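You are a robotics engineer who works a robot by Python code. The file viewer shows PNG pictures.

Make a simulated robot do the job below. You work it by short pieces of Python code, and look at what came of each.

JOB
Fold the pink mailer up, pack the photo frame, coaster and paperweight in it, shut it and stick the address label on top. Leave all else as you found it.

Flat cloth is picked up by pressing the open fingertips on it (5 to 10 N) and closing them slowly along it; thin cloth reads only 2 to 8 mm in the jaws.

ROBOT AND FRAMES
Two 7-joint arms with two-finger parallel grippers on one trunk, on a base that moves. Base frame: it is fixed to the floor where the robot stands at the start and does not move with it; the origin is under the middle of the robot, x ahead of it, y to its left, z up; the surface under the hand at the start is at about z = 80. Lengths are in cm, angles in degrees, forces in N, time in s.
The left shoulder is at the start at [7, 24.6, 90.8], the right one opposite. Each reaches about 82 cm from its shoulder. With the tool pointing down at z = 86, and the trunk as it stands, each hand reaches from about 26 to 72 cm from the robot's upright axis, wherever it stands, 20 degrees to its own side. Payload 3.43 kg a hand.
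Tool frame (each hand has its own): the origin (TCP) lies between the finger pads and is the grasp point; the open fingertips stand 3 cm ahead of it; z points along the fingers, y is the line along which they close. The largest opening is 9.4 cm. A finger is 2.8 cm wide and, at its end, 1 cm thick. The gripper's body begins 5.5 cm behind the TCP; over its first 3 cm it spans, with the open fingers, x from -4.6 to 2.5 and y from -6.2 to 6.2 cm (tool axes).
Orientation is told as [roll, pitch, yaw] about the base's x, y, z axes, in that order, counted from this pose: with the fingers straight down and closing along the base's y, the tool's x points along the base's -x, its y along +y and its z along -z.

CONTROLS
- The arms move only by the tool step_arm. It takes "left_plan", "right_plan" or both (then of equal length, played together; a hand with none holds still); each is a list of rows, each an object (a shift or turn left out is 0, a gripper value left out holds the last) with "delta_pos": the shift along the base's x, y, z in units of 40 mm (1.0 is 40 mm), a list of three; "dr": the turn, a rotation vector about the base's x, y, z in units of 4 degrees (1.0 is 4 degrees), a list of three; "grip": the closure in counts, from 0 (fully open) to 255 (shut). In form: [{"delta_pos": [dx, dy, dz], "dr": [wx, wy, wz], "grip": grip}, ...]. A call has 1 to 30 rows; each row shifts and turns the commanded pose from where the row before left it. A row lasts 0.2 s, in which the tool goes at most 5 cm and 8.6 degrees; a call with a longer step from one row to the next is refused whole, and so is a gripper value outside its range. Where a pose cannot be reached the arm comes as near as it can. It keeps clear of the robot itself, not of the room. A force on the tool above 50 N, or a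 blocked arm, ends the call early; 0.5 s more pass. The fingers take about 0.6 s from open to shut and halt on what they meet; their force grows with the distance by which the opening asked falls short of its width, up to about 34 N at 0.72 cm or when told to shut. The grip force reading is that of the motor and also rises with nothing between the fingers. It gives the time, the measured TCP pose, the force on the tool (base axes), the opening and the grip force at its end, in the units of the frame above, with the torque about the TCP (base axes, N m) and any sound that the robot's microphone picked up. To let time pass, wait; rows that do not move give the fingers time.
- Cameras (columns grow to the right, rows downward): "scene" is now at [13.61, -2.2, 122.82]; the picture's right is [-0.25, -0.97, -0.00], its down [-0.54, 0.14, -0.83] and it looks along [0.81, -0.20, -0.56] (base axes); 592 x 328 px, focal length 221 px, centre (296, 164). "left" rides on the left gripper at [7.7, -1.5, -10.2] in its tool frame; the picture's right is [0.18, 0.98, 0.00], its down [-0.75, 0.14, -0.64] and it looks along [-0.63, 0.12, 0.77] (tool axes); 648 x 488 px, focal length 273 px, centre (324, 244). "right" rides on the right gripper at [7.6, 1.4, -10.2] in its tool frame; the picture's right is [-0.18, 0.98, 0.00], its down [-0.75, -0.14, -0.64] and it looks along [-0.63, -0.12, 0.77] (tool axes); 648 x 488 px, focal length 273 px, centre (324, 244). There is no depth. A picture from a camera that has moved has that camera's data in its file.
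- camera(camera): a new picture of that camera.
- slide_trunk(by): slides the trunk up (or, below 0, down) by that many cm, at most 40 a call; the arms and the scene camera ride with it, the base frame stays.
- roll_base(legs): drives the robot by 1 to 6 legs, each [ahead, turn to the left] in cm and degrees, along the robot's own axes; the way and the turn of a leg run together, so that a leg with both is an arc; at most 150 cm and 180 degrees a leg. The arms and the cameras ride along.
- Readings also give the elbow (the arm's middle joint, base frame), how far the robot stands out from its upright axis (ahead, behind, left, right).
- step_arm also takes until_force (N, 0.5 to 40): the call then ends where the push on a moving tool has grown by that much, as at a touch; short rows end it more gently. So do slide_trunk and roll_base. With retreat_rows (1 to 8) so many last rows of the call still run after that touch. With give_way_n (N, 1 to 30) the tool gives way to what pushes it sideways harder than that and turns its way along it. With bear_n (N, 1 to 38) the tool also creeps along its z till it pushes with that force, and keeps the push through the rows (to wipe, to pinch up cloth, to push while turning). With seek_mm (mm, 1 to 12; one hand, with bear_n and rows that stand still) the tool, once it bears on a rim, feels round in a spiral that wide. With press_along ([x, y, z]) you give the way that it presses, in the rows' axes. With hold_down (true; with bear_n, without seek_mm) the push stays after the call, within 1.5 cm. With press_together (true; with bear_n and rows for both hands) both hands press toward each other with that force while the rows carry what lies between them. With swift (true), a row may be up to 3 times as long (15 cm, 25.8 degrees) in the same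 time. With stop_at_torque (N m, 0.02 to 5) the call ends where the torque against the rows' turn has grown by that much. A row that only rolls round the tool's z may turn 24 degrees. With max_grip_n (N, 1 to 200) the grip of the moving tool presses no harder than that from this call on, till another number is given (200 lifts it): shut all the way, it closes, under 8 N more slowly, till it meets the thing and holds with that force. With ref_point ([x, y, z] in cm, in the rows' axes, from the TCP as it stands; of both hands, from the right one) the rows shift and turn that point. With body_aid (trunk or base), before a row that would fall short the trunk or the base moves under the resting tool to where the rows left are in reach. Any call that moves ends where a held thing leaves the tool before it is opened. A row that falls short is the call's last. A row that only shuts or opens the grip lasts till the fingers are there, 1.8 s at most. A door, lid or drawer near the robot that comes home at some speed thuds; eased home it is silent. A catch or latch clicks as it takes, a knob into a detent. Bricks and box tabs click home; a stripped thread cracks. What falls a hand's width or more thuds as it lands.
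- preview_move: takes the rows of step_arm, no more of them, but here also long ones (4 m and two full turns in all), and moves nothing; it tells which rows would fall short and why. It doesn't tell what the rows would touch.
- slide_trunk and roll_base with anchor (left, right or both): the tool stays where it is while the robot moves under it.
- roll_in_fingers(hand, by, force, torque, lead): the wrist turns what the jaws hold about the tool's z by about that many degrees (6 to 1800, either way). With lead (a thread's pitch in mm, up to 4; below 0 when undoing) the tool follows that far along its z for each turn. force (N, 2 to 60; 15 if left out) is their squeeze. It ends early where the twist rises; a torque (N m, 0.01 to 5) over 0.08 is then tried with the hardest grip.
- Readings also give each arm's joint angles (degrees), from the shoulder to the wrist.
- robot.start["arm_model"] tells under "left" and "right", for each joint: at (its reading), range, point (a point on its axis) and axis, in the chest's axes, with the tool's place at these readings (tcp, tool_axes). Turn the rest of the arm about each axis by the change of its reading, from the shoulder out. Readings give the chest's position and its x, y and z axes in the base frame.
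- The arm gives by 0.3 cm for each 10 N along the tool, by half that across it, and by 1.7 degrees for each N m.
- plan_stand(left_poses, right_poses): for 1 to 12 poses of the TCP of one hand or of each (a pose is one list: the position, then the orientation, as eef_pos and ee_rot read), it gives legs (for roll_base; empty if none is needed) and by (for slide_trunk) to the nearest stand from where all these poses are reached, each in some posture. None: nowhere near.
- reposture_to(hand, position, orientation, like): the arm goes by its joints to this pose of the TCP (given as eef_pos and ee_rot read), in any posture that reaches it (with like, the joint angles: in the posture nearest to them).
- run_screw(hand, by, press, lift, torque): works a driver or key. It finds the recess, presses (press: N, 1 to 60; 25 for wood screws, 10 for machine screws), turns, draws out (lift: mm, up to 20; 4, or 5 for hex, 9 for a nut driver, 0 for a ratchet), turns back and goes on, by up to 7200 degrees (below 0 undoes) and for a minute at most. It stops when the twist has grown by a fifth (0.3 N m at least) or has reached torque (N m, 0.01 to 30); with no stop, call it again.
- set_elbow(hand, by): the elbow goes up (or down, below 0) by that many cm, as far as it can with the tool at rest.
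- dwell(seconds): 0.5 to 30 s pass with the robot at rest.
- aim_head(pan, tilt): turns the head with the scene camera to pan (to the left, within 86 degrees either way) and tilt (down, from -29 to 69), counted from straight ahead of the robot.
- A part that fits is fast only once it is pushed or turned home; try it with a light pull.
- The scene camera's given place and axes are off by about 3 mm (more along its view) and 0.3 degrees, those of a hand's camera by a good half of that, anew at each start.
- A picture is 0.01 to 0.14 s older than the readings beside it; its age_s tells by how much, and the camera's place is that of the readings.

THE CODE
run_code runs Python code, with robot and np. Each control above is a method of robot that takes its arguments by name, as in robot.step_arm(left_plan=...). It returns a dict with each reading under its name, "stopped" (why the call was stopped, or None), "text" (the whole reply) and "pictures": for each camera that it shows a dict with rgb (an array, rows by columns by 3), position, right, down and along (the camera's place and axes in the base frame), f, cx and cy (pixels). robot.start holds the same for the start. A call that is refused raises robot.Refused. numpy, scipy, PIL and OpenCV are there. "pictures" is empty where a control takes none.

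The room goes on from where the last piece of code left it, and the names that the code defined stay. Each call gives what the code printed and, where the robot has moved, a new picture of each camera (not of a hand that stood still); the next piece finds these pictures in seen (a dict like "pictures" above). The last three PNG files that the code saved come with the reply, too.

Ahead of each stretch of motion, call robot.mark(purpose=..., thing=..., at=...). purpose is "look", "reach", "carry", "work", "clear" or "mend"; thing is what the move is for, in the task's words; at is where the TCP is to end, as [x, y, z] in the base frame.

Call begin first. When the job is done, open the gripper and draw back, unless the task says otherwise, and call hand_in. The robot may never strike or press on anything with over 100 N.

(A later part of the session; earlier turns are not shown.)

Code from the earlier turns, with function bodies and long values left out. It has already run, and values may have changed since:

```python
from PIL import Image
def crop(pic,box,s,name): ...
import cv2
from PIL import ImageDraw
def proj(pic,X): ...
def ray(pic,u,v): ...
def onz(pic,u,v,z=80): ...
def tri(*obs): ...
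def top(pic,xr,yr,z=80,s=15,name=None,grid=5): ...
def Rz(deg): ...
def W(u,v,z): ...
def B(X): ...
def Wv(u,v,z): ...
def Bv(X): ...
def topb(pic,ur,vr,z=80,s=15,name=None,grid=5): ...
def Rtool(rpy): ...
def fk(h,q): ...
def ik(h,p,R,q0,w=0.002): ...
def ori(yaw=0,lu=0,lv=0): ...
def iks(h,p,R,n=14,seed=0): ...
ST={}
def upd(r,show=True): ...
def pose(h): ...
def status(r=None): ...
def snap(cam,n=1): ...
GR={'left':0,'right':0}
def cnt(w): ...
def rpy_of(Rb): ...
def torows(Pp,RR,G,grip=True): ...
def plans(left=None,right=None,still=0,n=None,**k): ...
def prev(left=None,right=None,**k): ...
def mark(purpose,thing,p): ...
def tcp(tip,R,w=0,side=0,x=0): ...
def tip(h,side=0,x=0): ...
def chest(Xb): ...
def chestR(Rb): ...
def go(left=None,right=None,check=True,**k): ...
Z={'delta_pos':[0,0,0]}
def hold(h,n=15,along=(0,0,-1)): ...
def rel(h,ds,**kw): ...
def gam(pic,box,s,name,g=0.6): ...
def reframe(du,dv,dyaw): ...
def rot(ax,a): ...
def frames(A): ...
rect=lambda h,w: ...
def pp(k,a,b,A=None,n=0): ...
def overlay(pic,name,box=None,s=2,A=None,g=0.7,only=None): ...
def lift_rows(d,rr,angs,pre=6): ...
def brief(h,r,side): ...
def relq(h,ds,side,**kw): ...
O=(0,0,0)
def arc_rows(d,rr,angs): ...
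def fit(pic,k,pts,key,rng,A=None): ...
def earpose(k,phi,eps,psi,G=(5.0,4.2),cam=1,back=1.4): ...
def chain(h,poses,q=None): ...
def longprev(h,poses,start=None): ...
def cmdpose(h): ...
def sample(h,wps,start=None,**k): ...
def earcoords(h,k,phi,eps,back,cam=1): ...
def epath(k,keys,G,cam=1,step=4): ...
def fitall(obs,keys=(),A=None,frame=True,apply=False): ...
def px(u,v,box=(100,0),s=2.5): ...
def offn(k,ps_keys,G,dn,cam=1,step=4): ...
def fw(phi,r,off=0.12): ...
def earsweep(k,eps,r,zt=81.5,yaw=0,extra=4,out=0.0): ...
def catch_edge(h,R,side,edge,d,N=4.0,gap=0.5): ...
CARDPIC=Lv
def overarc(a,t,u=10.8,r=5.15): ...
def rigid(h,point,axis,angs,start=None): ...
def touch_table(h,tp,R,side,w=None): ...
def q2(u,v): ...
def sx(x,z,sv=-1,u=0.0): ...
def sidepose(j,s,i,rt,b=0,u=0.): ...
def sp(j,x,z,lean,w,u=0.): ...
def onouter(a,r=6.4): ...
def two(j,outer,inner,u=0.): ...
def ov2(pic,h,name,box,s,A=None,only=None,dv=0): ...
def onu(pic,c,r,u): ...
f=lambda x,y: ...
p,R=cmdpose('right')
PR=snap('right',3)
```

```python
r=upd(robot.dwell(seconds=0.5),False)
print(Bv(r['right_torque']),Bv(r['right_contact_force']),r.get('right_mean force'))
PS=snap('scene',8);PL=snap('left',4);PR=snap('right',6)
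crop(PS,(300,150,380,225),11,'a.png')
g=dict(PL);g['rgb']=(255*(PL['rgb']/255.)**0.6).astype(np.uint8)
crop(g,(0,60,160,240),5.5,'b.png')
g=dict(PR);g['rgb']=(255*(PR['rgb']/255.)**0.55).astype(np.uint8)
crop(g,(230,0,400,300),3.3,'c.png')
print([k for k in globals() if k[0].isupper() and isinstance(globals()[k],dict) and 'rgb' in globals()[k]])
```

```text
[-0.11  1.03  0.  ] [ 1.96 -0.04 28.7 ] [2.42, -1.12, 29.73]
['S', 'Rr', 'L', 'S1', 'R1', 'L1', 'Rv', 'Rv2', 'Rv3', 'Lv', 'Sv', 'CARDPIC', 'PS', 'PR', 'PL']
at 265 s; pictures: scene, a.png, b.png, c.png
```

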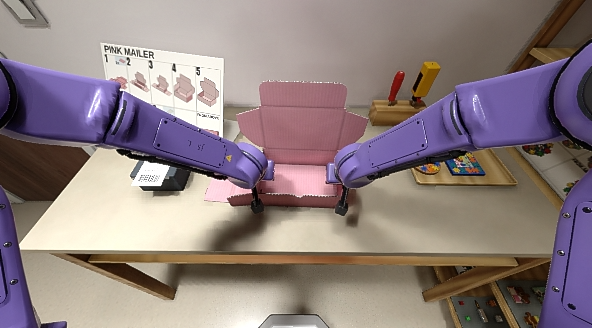

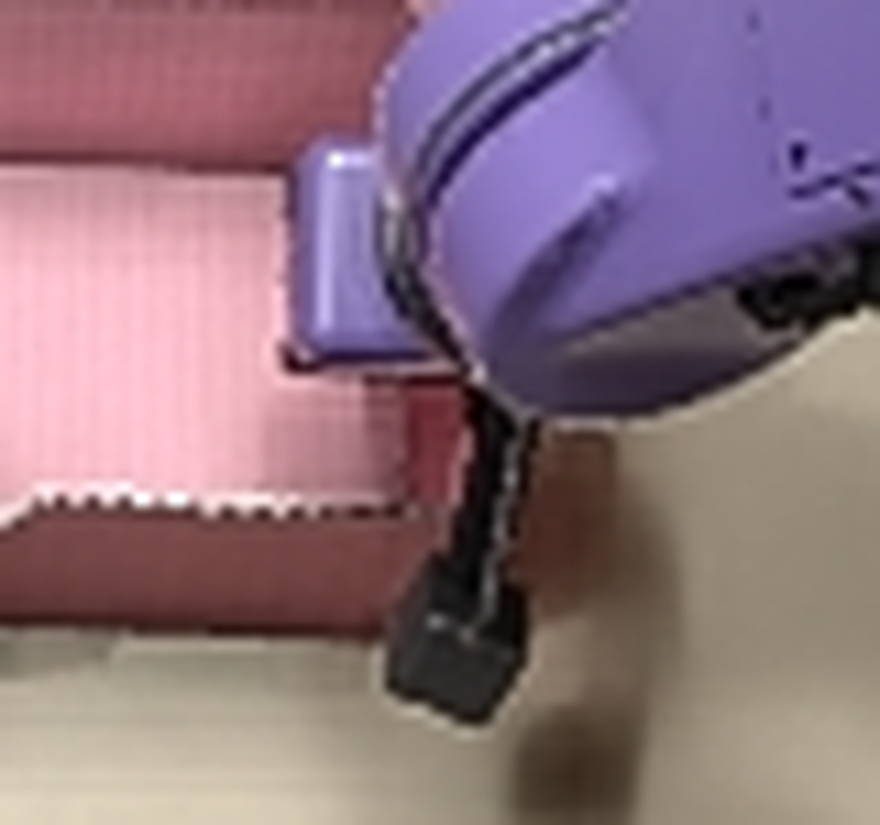

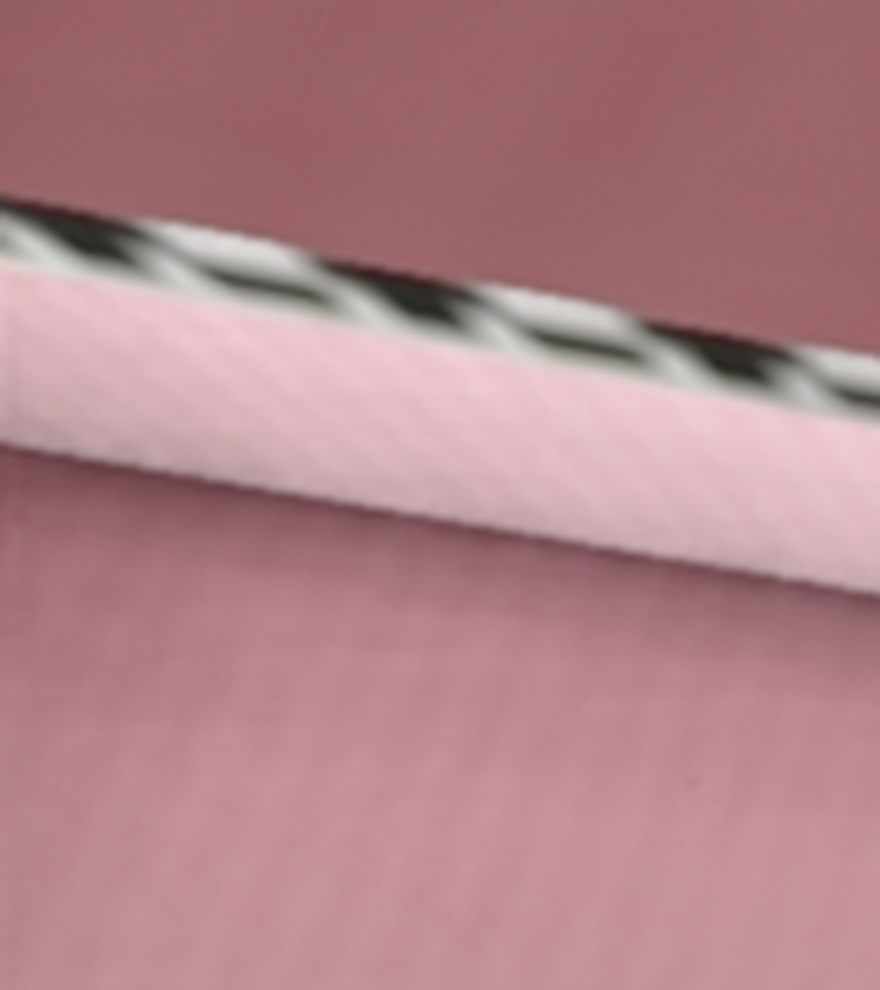

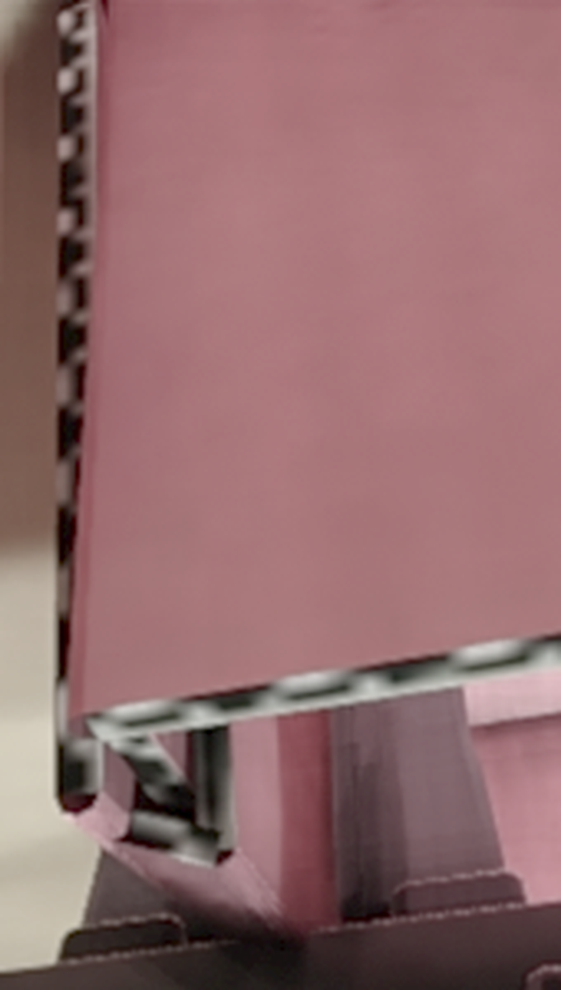

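```python
print(tip('right',-1),tip('right',1),B(PR['position']))
im=PR['rgb'].astype(float)
for row in (5,30,60,90,120,150,180,210,230):
    prof=im[row-2:row+3,240:270].mean(0).sum(1)
    gdt=np.diff(prof);i=np.argmin(gdt[:14]);
    a,b,c=gdt[i-1:i+2];col=240+i+1+0.5*(a-c)/(a-2*b+c)
    print(row,round(col,2),onu(PR,col,row+0.5,-7.7))
# front wall's right edge
g=dict(PR);g['rgb']=(255*(PR['rgb']/255.)**0.55).astype(np.uint8)
crop(g,(235,0,295,90),11,'c.png')
# earlier pictures of the flat blank near the slots
for n in ['Rr','R1','Rv','Rv2','Rv3']:
    print(n,B(globals()[n]['position']))
```

```text
[  1.41 -12.39  81.24] [  1.42 -11.06  81.25] [-11.85 -10.22  89.17]
5 252.07 [ -7.7  -12.05  80.53]
30 248.23 [ -7.7  -12.15  81.52]
60 247.89 [ -7.7  -12.15  82.63]
90 251.3 [ -7.7  -12.06  83.64]
120 250.64 [ -7.7  -12.07  84.51]
150 250.39 [ -7.7  -12.07  85.3 ]
180 246.91 [ -7.7  -12.14  86.  ]
210 246.08 [ -7.7  -12.15  86.65]
230 246.59 [ -7.7  -12.13  87.05]
Rr [-30.1  -31.04 121.23]
R1 [-15.04 -37.68 135.28]
Rv [ -7.75 -10.13  96.62]
Rv2 [-11.95 -18.2   95.98]
Rv3 [-10.82 -17.83  96.45]
at 265 s; pictures: c.png
```

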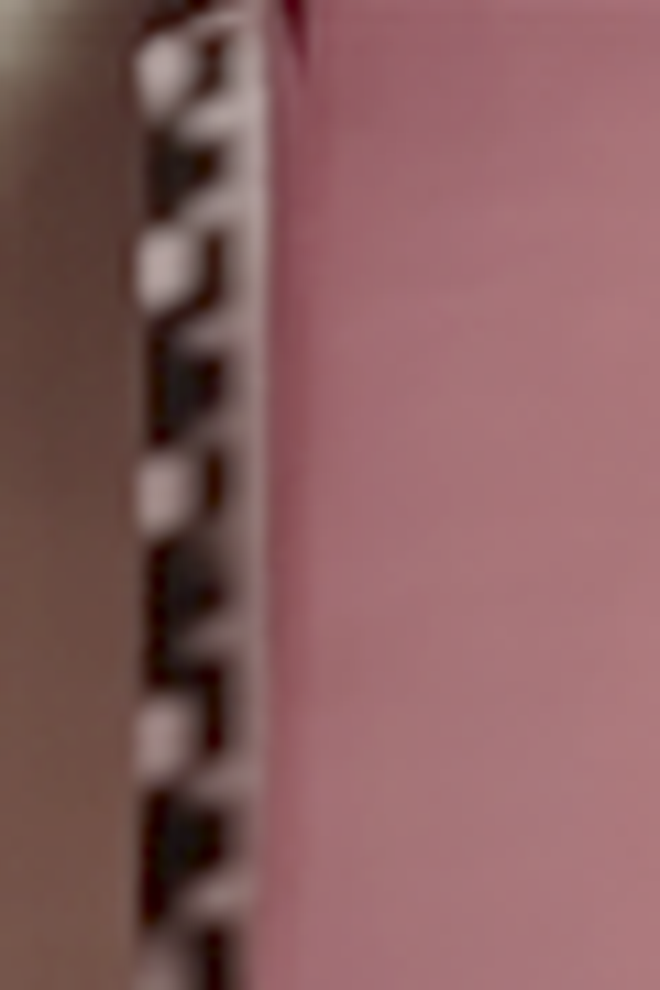

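```python
for k,v in ST.items():
    if k not in('text','arm_model'): print(k,':',v)
```

```text
stopped : None
t : 264.6
left_eef_pos : [73.64, -4.23, 85.59]
left_ee_rot : [0.2, -34.6, -12.7]
left_contact_force : [3.7, 1.0, 14.8]
left_torque : [-0.19, -0.03, 0.06]
left_gripper_width : 0.2
left_finger_force : 33.8
left_joint angles : [141.1, 8.9, 30.7, 118.6, -94.7, -37.7, 116.8]
left_elbow : [53.05, 17.65, 126.39]
right_eef_pos : [68.33, -26.61, 83.87]
right_ee_rot : [0.4, -29.1, -14.0]
right_contact_force : [1.9, -0.5, 28.7]
right_torque : [0.13, 1.03, 0.0]
right_gripper_width : 1.33
right_finger_force : 8.6
right_joint angles : [145.3, 1.6, 21.7, 118.9, -84.7, -24.3, 108.2]
right_elbow : [41.45, -32.8, 127.57]
trunk travel left (down, up) : [-63.3, 20.7]
robot x, y, heading : [21.05, -3.86, -11.0]
stands out : [54.3, 27.2, 34.4, 30.9]
chest position : [20.96, -3.87, 105.27]
chest axes : [[0.9807, -0.1954, 0.0036], [0.1954, 0.9807, -0.0006], [-0.0034, 0.0013, 1.0]]
head pan, tilt : [0.0, 49.9]
right hand out of reach, approached as far as the arm can : row 2 (row 2: the arm would meet the robot's body; short by 0.7 cm and 1.0 degrees)
left joints allow a turn about the tool's z of : [290.0, -50.0]
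right joints allow a turn about the tool's z of : [50.0, -270.0]
stopped in row 6 (left hand) : the force on the tool changed by as much as was asked; the commanded pose now lies on the row's line, as far along as the tool got
left_mean force : [3.23, 0.27, 15.63]
left_still pressing with : 16
right_mean force : [2.42, -1.12, 29.73]
stopped in row 7 (right hand) : the force on the tool changed by as much as was asked; the commanded pose now lies on the row's line, as far along as the tool got
stopped in row 12 (right hand) : the force on the tool changed by as much as was asked; the commanded pose now lies on the row's line, as far along as the tool got
stopped in row 9 (right hand) : the force on the tool changed by as much as was asked; the commanded pose now lies on the row's line, as far along as the tool got
right_still pressing with : 27
stopped in row 5 (right hand) : the force on the tool changed by as much as was asked; the commanded pose now lies on the row's line, as far along as the tool got
stopped in row 15 (right hand) : the force on the tool passed its limit at 63 N (the readings are from after the stop); the commanded pose is now the measured one
stopped in row 6 (right hand) : the force on the tool changed by as much as was asked; the commanded pose now lies on the row's line, as far along as the tool got
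stopped in row 5 (left hand) : the force on the tool changed by as much as was asked; the commanded pose now lies on the row's line, as far along as the tool got
stops so far : 1, the hardest at 63 N
stopped in row 13 (right hand) : the force on the tool changed by as much as was asked; the commanded pose now lies on the row's line, as far along as the tool got
at 265 s; pictures: none, as the robot has not moved
```

```python
r=rel('right',[[0,0,-0.13]]*4+[O]*8)
print(tip('right',-1),tip('right',1),Bv(r['right_torque']))
PR=snap('right',3);crop(PR,(220,150,340,270),7,'b.png')
```

```text
t 267.1 stopped: None
  left p [-0.1  11.26 85.58] z [ 0.57  0.01 -0.82] x [-0.82 -0.01 -0.57] F [ 4.9  0.6 15.3] w 0.2 g 33.8 q [141, 9, 31, 118, -95, -38, 117]
  right p [ -0.04 -11.68  83.85] z [ 0.49  0.01 -0.87] x [-0.87  0.01 -0.49] F [ 1.3 -5.1 40.1] w 1.36 g 9.7 q [145, 1, 21, 119, -86, -24, 110]
  > left_mean force: [6.02, -0.18, 16.03]
  > right_mean force: [-0.67, -5.34, 40.66]
  > right joints allow a turn about the tool's z of: [50.0, -130.0]
  > stops so far: 1, the hardest at 63 N
[  1.43 -12.34  81.23] [  1.43 -10.98  81.24] [-0.19  1.79 -0.09]
at 267 s; pictures: scene, b.png
```

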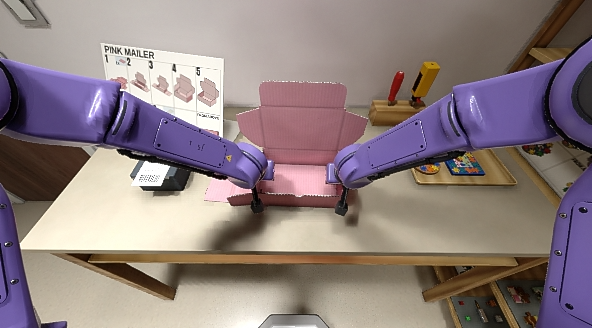

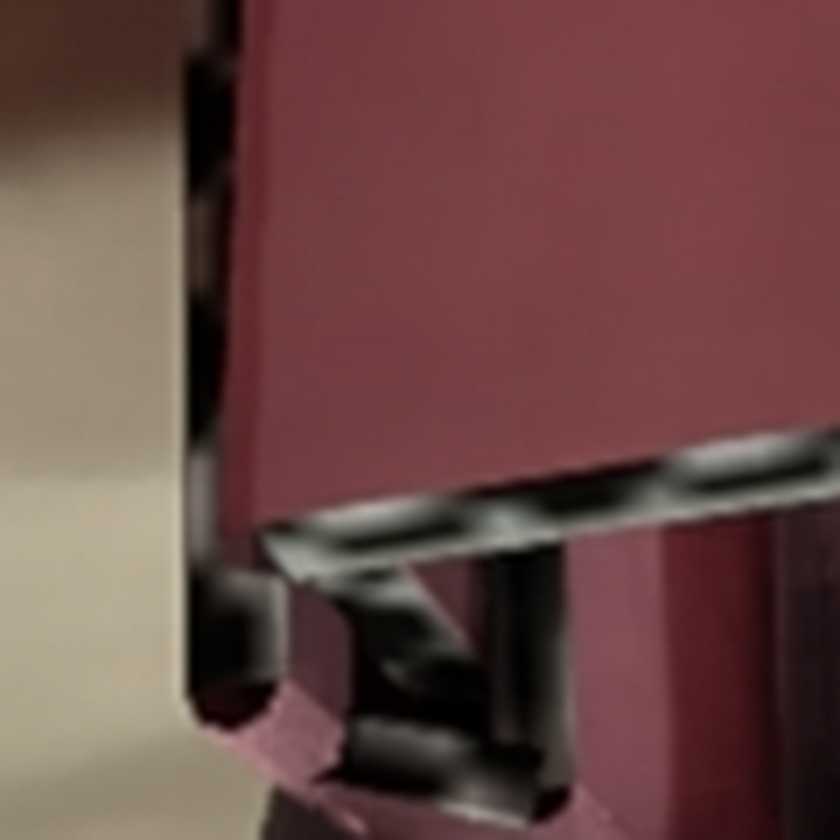

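```python
PR=snap('right',10)
g=dict(PR);g['rgb']=(255*np.clip(PR['rgb']/140.,0,1)**0.55).astype(np.uint8)
crop(g,(235,205,375,315),7.5,'a.png')
crop(CARDPIC,(0,0,648,488),1.7,'b.png')
```

```text
at 267 s; pictures: a.png, b.png
```

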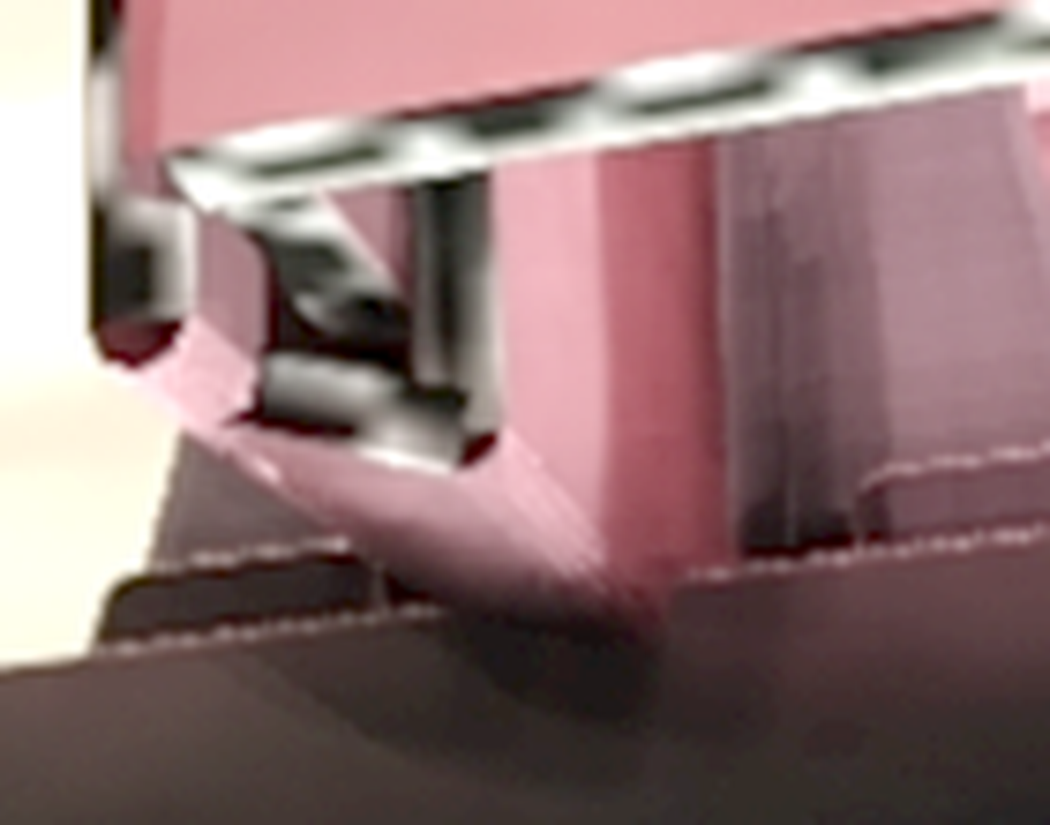

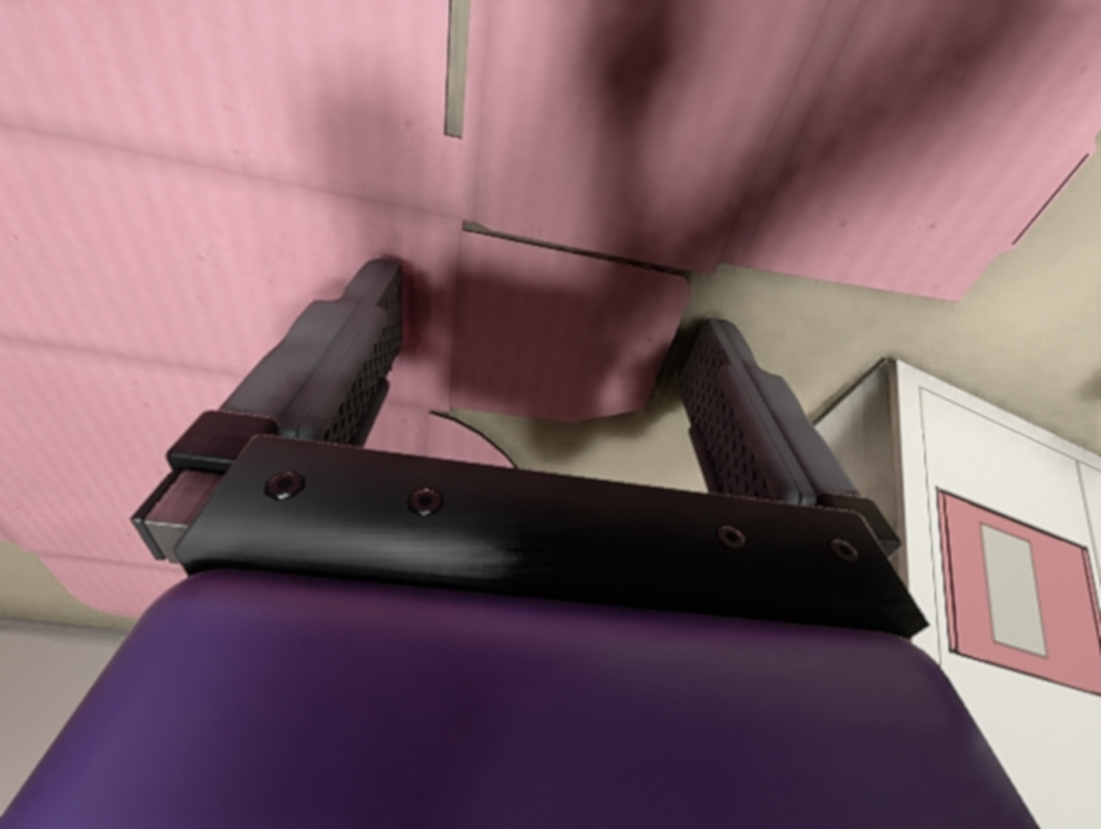

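```python
def lockpose(sv,rho,zedge,vi,vo,lu=-32,u=0.0,sq=0.2,zi=80.85,zo=87.45):
    """jaws astride a side wall; inner fingertip at |v|=vi, outer finger on the wall's top at |v|=vo"""
    R=rot([1,0,0],sv*rho)@ori(0,lu=lu)
    y=R[:,1];a=np.array([0,sv*vi,zi]);b=np.array([0,sv*vo,zo])
    w=abs((a-b)@y);m=(a+b)/2@y
    # p.y=m ; body edge over the inner crease has height zedge
    e=R@np.array([2.6,0,-5.65]);vc=sv*(vo-0.9)
    def zed(p): q=p+e;return q[2]+(vc-q[1])/y[1]*y[2]
    def P(z): return np.array([u,(m-z*y[2]-u*y[0])/y[1],z])
    z0,z1=zed(P(83.)),zed(P(85.));z=83+2*(zedge-z0)/(z1-z0)
    return (P(z),R,w-sq)
wp=[lockpose(-1,0.5,87.75,10.95,12.30,lu=-30)]+[lockpose(-1,r_,87.85,10.95+0.12*r_/15,12.30,lu=-30-2*r_/15) for r_ in (3,6,9,12,15)]
for p,R,w in wp: print(p,R[:,2],round(w,2),'low corner',min((p+R@np.array([1.4,s*(w/2+t),3]))[2] for s in(-1,1) for t in(0,1)).round(2))
print(cmdpose('right')[0],pose('right')[0])
prev(right=wp,v=0.3,w=1.8)
```

```text
[  0.   -11.62  84.16] [ 0.5  -0.01 -0.87] 1.21 low corner 80.85
[  0.   -11.63  84.3 ] [ 0.51 -0.05 -0.86] 1.47 low corner 80.92
[  0.   -11.63  84.33] [ 0.51 -0.09 -0.85] 1.78 low corner 80.86
[  0.   -11.63  84.36] [ 0.52 -0.13 -0.84] 2.09 low corner 80.79
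[  0.   -11.63  84.37] [ 0.52 -0.18 -0.83] 2.4 low corner 80.7
[  0.   -11.62  84.38] [ 0.53 -0.22 -0.82] 2.7 low corner 80.59
[  0.2 -11.6  82.8] [ -0.04 -11.68  83.85]
13 rows
every row is in reach
at 267 s; pictures: scene
```

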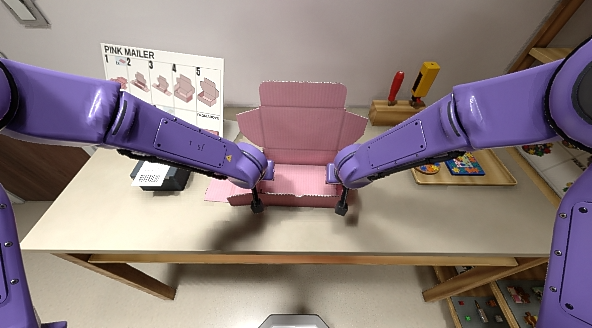

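```python
wp=[lockpose(-1,0.5,87.75,10.95,12.30,lu=-30)]+[lockpose(-1,r_,87.85,10.95+0.12*r_/15,12.30,lu=-30-5*r_/15,zi=80.85+0.4*r_/15) for r_ in (3,6,9,12,15)]
wp=[(p+[0,0,0.3],R,w) for p,R,w in wp]
mark('work','mailer: right inner wall out and down',wp[-1][0])
r=go(right=wp,v=0.4,w=1.8,still=2)
print(tip('right',-1),tip('right',1),Bv(r['right_torque']))
PR=snap('right',4)
g=dict(PR);g['rgb']=(255*np.clip(PR['rgb']/200.,0,1)**0.65).astype(np.uint8)
crop(g,(200,150,400,310),5,'a.png')
```

```text
t 270.2 stopped: None
  left p [-0.11 11.2  85.58] z [ 0.57  0.01 -0.82] x [-0.82 -0.01 -0.57] F [-1.   0.4 16.5] w 0.2 g 34.0 q [141, 9, 31, 119, -95, -38, 117]
  right p [ -0.04 -11.68  84.77] z [ 0.58 -0.21 -0.78] x [-0.81 -0.15 -0.56] F [-0.3 -0.6  2.7] w 2.67 g 2.3 q [147, -8, 25, 119, -84, -38, 116]
  > left_mean force: [-1.22, 0.45, 16.43]
  > right_mean force: [-0.56, -0.06, 1.95]
  > right joints allow a turn about the tool's z of: [50.0, -290.0]
  > stops so far: 1, the hardest at 63 N
[  1.71 -13.6   82.76] [  1.71 -11.02  82.07] [0.14 0.17 0.04]
at 270 s; pictures: scene, right, a.png
```

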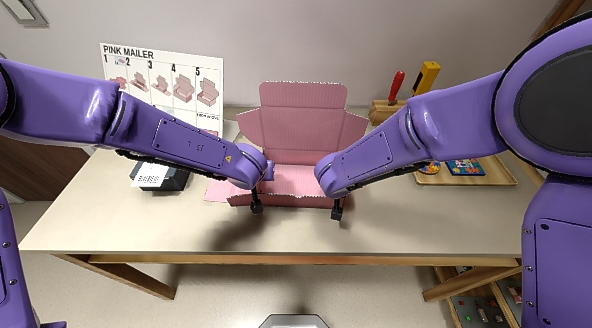

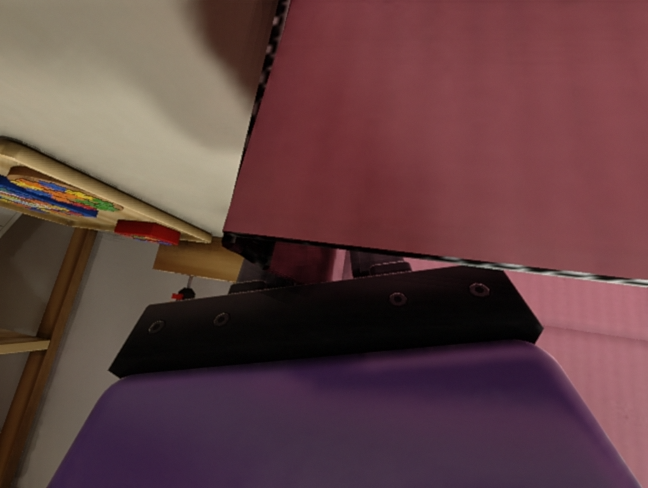

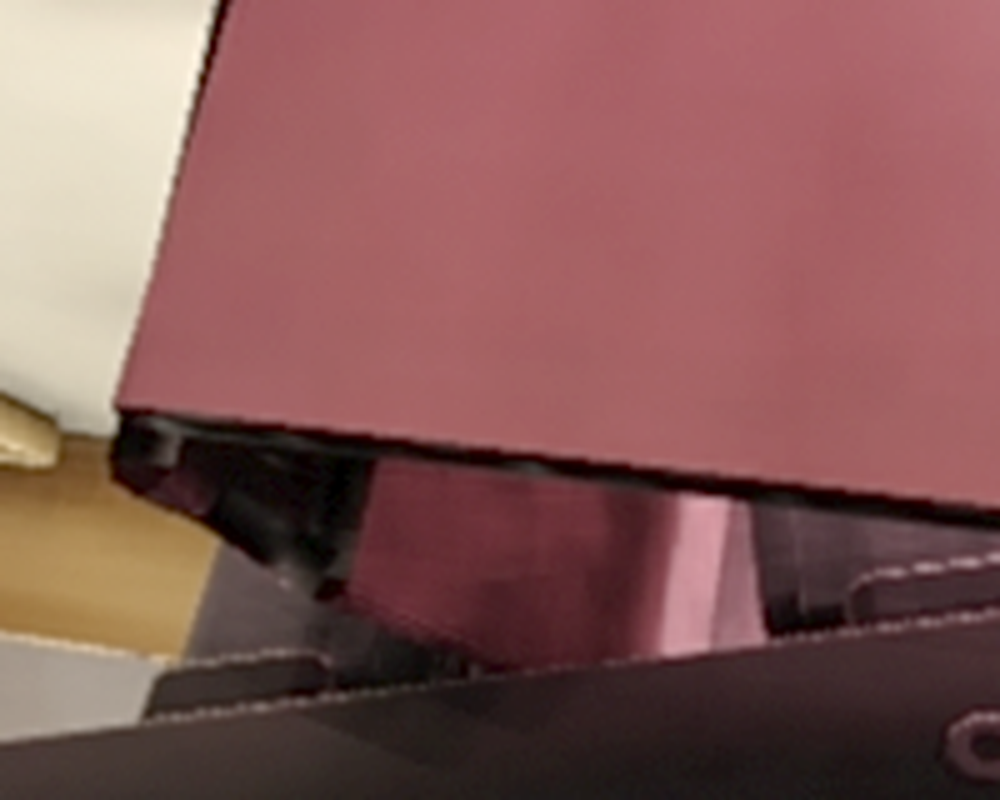

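```python
r=upd(robot.step_arm(right_plan=[{'grip':255}]+[Z]*3,max_grip_n=12));GR['right']=255
print(tip('right',-1),tip('right',1),Bv(r['right_torque']))
PR=snap('right',4)
g=dict(PR);g['rgb']=(255*np.clip(PR['rgb']/160.,0,1)**0.55).astype(np.uint8)
crop(g,(200,190,400,310),5,'a.png')
```

```text
t 271.8 stopped: None
  left p [-0.1  11.19 85.58] z [ 0.57  0.01 -0.82] x [-0.82 -0.01 -0.57] F [-0.9  0.6 17. ] w 0.2 g 33.7 q [141, 9, 31, 119, -95, -38, 117]
  right p [ -0.05 -11.68  84.78] z [ 0.59 -0.21 -0.78] x [-0.81 -0.15 -0.57] F [ 0.6 -2.6  3.5] w 2.52 g 10.1 q [147, -8, 25, 119, -84, -38, 116]
  > left_mean force: [-0.61, 0.46, 16.9]
  > right_mean force: [0.12, -1.12, 3.66]
  > right joints allow a turn about the tool's z of: [50.0, -290.0]
  > stops so far: 1, the hardest at 63 N
[  1.71 -13.52  82.74] [  1.71 -11.08  82.11] [0.55 0.07 0.15]
at 272 s; pictures: scene, a.png
```

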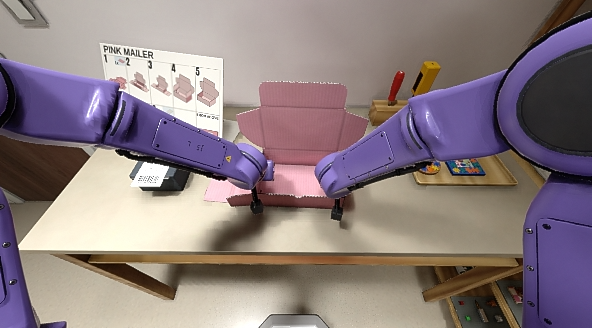

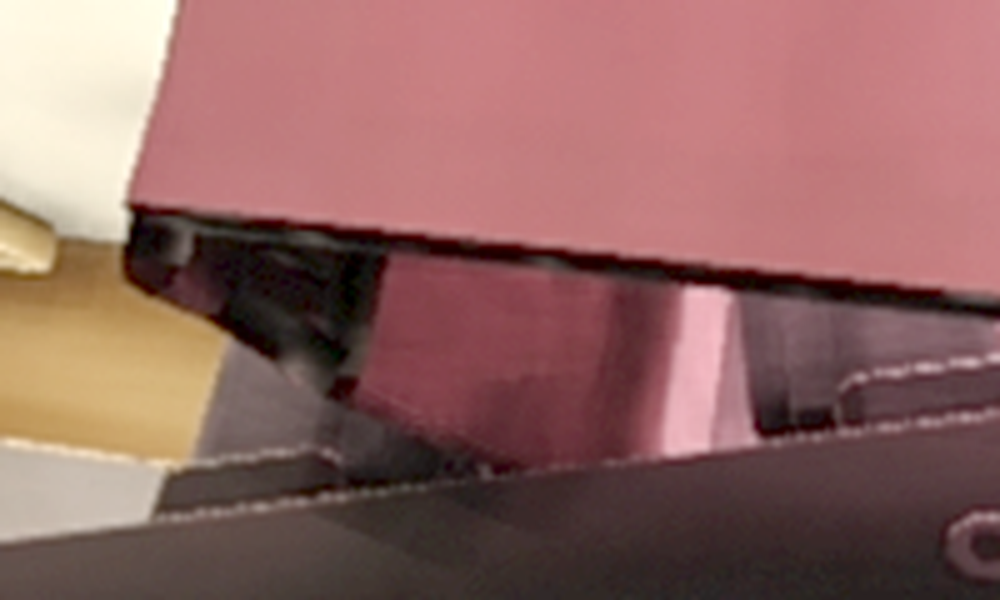

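```python
r=rel('right',[[0,0,-0.16]]*9+[O]*4,until_force=36)
print(tip('right',-1),tip('right',1),Bv(r['right_torque']))
PR=snap('right',4)
g=dict(PR);g['rgb']=(255*np.clip(PR['rgb']/160.,0,1)**0.55).astype(np.uint8)
crop(g,(200,190,400,310),5,'a.png')
```

```text
t 274.5 stopped: None
  left p [-0.12 11.21 85.57] z [ 0.57  0.01 -0.82] x [-0.82 -0.01 -0.57] F [ 4.8 -0.5 17.1] w 0.2 g 33.8 q [141, 9, 31, 119, -95, -38, 117]
  right p [ -0.12 -11.66  84.69] z [ 0.57 -0.2  -0.8 ] x [-0.82 -0.15 -0.55] F [ 1.1 -5.9 35.7] w 2.52 g 11.5 q [146, -8, 24, 118, -84, -37, 115]
  > left_mean force: [4.49, -1.24, 15.86]
  > right_mean force: [-0.22, -5.96, 35.76]
  > right joints allow a turn about the tool's z of: [50.0, -290.0]
  > stops so far: 1, the hardest at 63 N
[  1.6  -13.48  82.61] [  1.58 -11.04  81.99] [0.71 1.19 0.23]
at 275 s; pictures: scene, a.png
```

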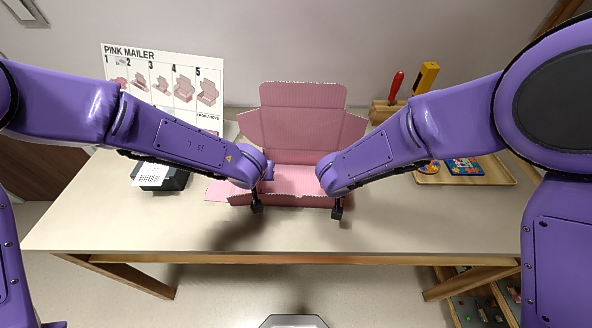

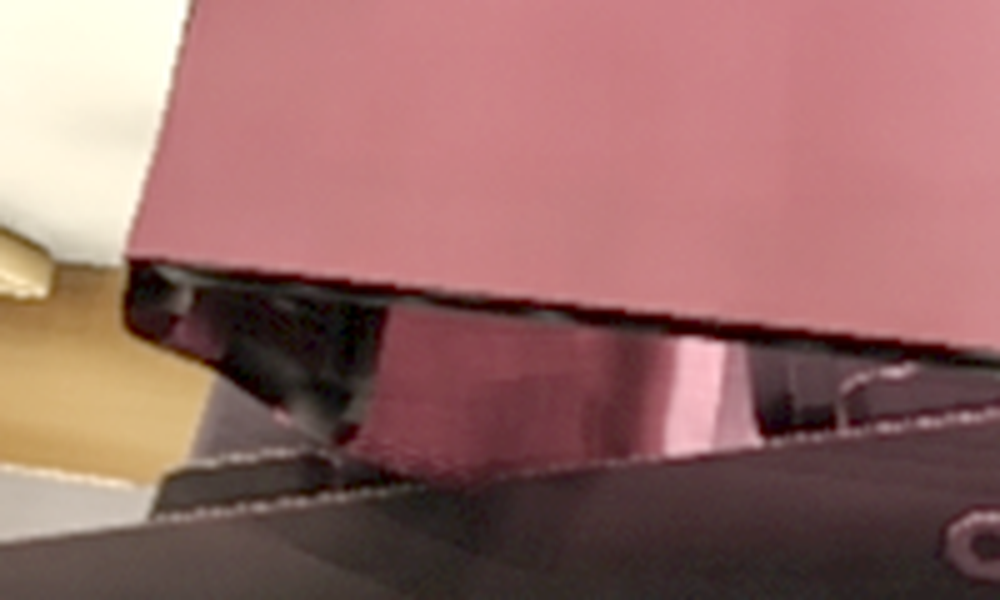

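```python
PR=snap('right',12)
g=dict(PR);g['rgb']=(255*np.clip(PR['rgb']/90.,0,1)**0.55).astype(np.uint8)
crop(g,(215,225,315,305),10,'a.png')
print(B(PR['position']))
f=lambda x,y:(200+x/5,190+y/5)
for n,xy,u in [('outer top centre',(155,310),-7.7),('inner top centre',(338,420),-7.35),('inner face top',(365,420),-7.35),('inner face low',(387,312),-7.33),('inner rear edge top',(662,455),7.35),('inner rear edge low',(678,345),7.2),('outer face low',(190,5),-7.7)]:
    print(n,onu(PR,*f(*xy),u))
for c,r in [f(135,262),f(900,352)]: print('front top',B(onz(PR,c,r,87.33)))
overlay(PR,'b.png',(150,0,648,320),2,A={'SR':90,'BR':65,'IR':115,'FR':90,'KR':90,'F':84},only=['F','SR','BR','IR','K','LID','DR'])
```

```text
[-12.33  -9.4   88.14]
outer top centre [ -7.7  -11.98  87.35]
inner top centre [ -7.35 -11.33  87.64]
inner face top [ -7.35 -11.22  87.62]
inner face low [ -7.33 -11.22  87.19]
inner rear edge top [  7.35 -12.04  86.06]
inner rear edge low [  7.2  -12.    84.46]
outer face low [ -7.7  -12.12  86.13]
front top [ -8.42 -11.68  87.33]
front top [-8.32 -9.29 87.33]
at 275 s; pictures: a.png, b.png
```

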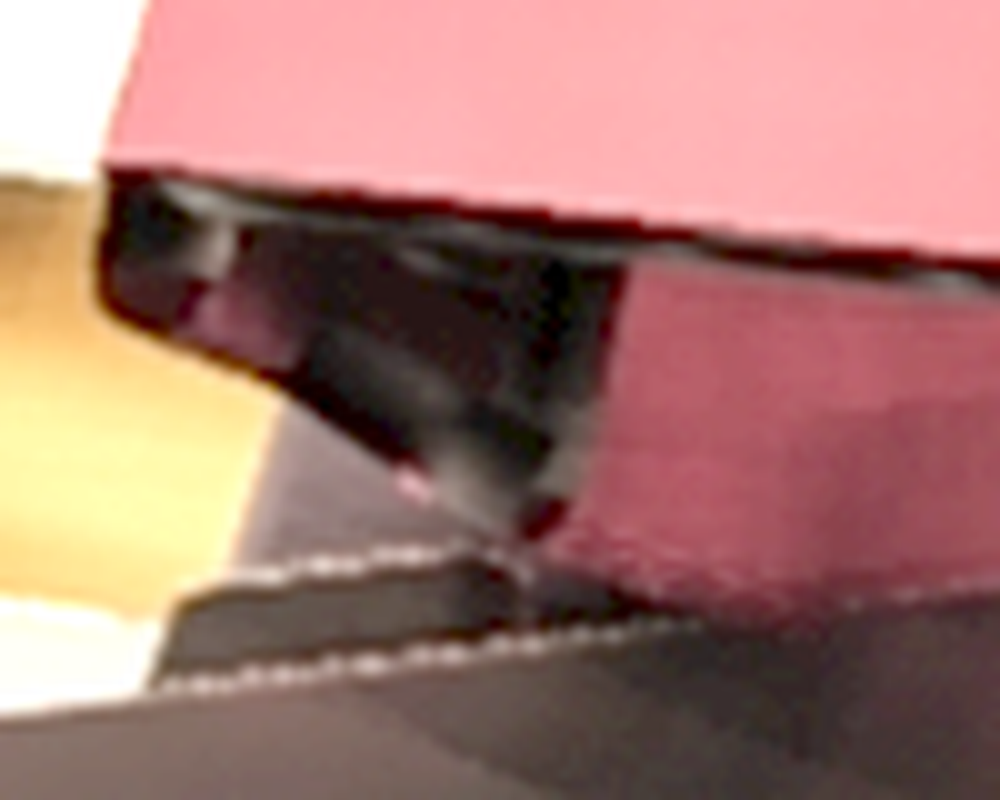

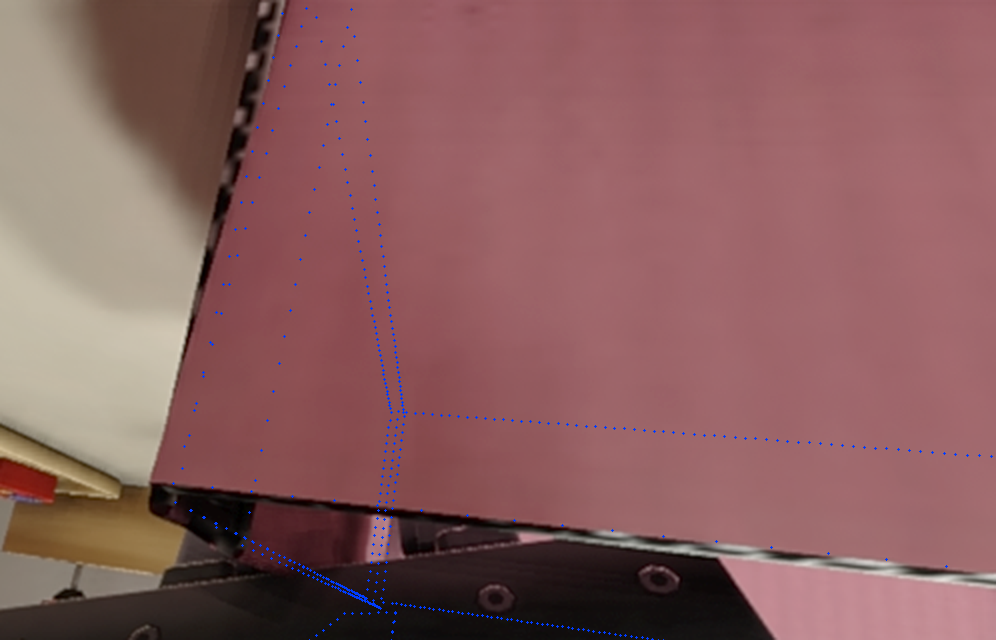

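```python
PS=snap('scene',10);PL=snap('left',6)
A={'SR':90,'BR':65,'IR':115,'FR':90,'KR':90,'F':84,'K':91}
overlay(PS,'a.png',(225,70,380,215),7,A=A,only=['F','K','LID','DR','DL','T','SL'])
overlay(PL,'b.png',(0,60,420,420),2.4,A=A,only=['K','LID','DL','KL','base'])
for K in (88,90,92,94):
    print(K,[proj(PS,W(*pp('T',6.7,b,{'K':K}))).round(1) for b in(-9,0,9)],[proj(PS,W(*pp('T',0,b,{'K':K}))).round(1) for b in(0,)])
im=PS['rgb'].astype(float)
for c in (275,303,330):
    print(c,[(r,int(im[r,c-3:c+4,0].mean()-im[r,c-3:c+4,1].mean())) for r in range(76,88)])
```

```text
88 [array([342.4,  80.6]), array([303. ,  79.8]), array([263.9,  79.1])] [array([302.3, 105.2])]
90 [array([342.8,  82.8]), array([302.9,  82. ]), array([263.3,  81.3])] [array([302.3, 107. ])]
92 [array([343.2,  85.3]), array([302.8,  84.5]), array([262.7,  83.7])] [array([302.2, 108.9])]
94 [array([343.7,  87.9]), array([302.7,  87.1]), array([262.1,  86.3])] [array([302.1, 110.9])]
275 [(76, 12), (77, 12), (78, 12), (79, 12), (80, 13), (81, 19), (82, 36), (83, 46), (84, 48), (85, 49), (86, 48), (87, 48)]
303 [(76, 14), (77, 14), (78, 14), (79, 14), (80, 14), (81, 14), (82, 19), (83, 35), (84, 45), (85, 48), (86, 48), (87, 48)]
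330 [(76, 14), (77, 14), (78, 15), (79, 14), (80, 14), (81, 13), (82, 14), (83, 19), (84, 35), (85, 44), (86, 47), (87, 48)]
at 275 s; pictures: a.png, b.png
```

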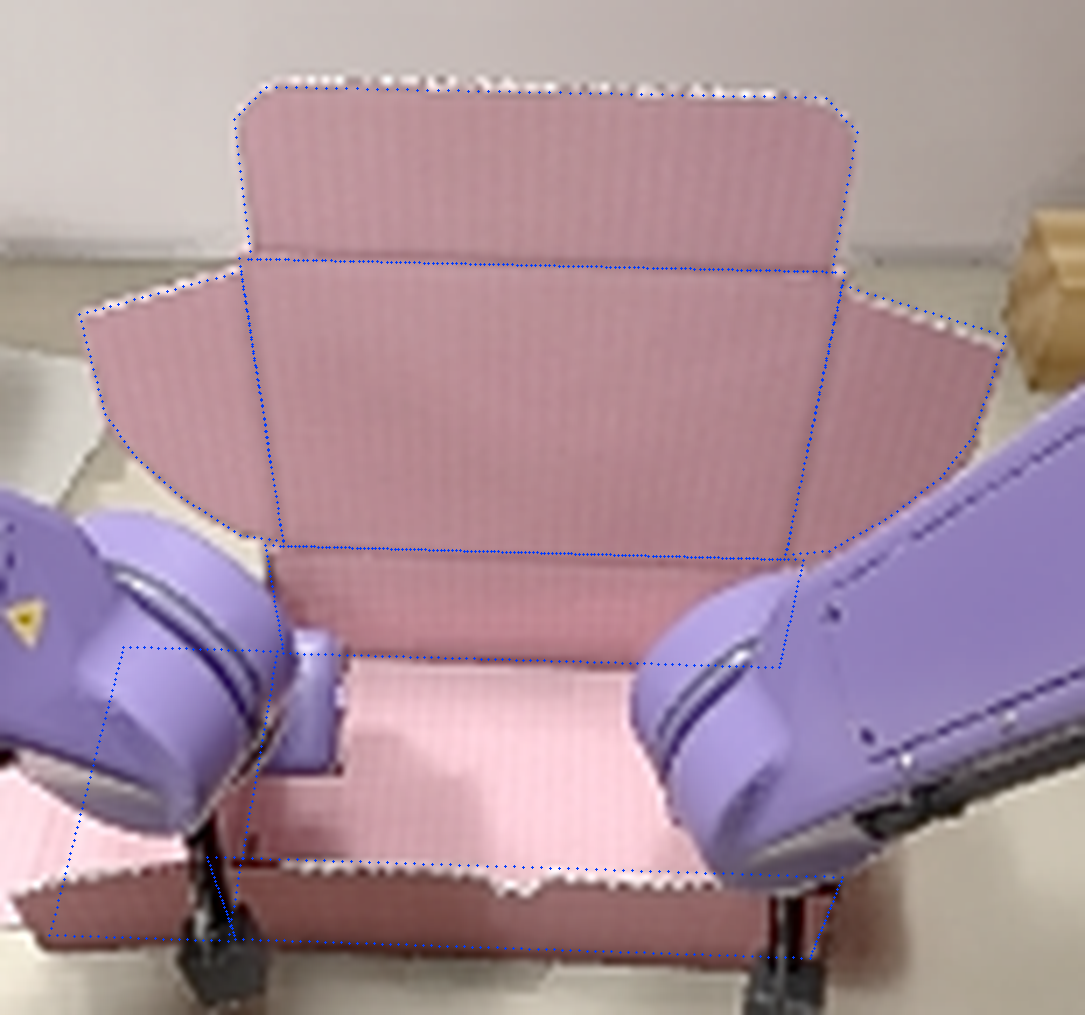

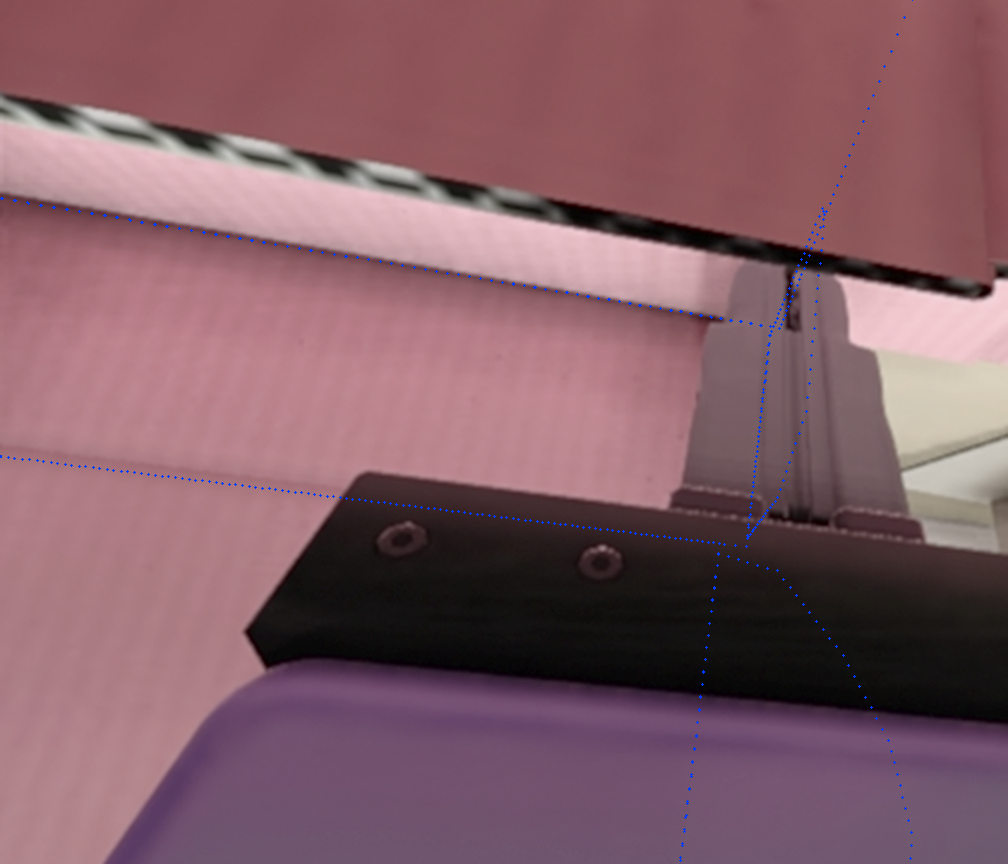

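```python
print(B(CARDPIC['position']))
im=topb(CARDPIC,(0,13),(9,31),z=80.2,s=48,grid=None)
a=np.asarray(im).astype(float)
gr=a.mean(2);bl=cv2.GaussianBlur(gr,(0,0),25)
e=np.clip(128+(gr/bl-1)*1400,0,255).astype(np.uint8)
out=Image.fromarray(np.vstack([np.asarray(im),np.stack([e]*3,-1)]));d=ImageDraw.Draw(out)
for v in range(10,31): d.line([(31-v)*48,0,(31-v)*48,8],fill=(0,0,255));d.text(((31-v)*48-6,10),str(v),fill=(0,0,255))
out.save('a.png')
```

```text
[ 2.99 12.98 93.63]
code98:5: RuntimeWarning: invalid value encountered in divide
  e=np.clip(128+(gr/bl-1)*1400,0,255).astype(np.uint8)
code98:5: RuntimeWarning: invalid value encountered in cast
  e=np.clip(128+(gr/bl-1)*1400,0,255).astype(np.uint8)
at 275 s; pictures: a.png
```

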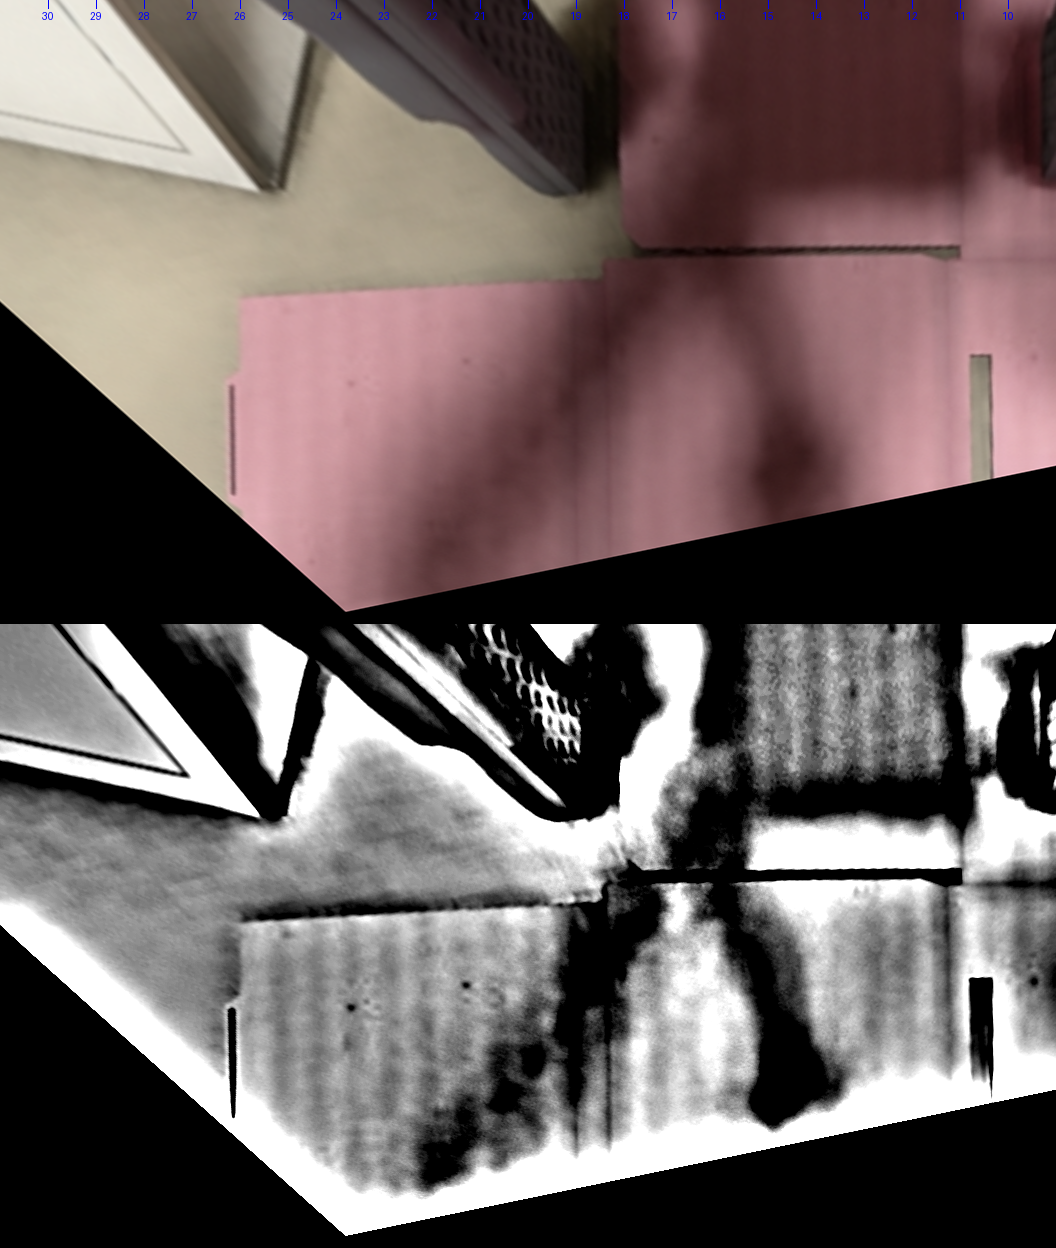

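```python
r=upd(robot.step_arm(right_plan=[{'grip':255,'delta_pos':[0,0,0.3/4]}]+[Z]*5,max_grip_n=28))
print(tip('right',-1),tip('right',1),Bv(r['right_torque']))
PR=snap('right',6)
g=dict(PR);g['rgb']=(255*np.clip(PR['rgb']/160.,0,1)**0.55).astype(np.uint8)
crop(g,(200,190,400,310),5,'a.png')
```

```text
t 275.8 stopped: None
  left p [-0.22 11.2  85.57] z [ 0.57  0.01 -0.82] x [-0.82 -0.01 -0.57] F [ 4.1 -0.5 17. ] w 0.2 g 33.7 q [141, 9, 31, 119, -95, -38, 117]
  right p [ -0.13 -11.66  84.69] z [ 0.57 -0.19 -0.8 ] x [-0.82 -0.13 -0.55] F [-0.6 -3.5 27.2] w 2.46 g 22.6 q [146, -7, 24, 119, -84, -37, 115]
  > left_mean force: [3.61, -0.89, 16.11]
  > right_mean force: [-0.98, -4.02, 27.88]
  > right joints allow a turn about the tool's z of: [50.0, -290.0]
  > stops so far: 1, the hardest at 63 N
[  1.57 -13.43  82.58] [  1.57 -11.04  82.  ] [ 1.02  1.13 -0.15]
at 276 s; pictures: scene, a.png
```

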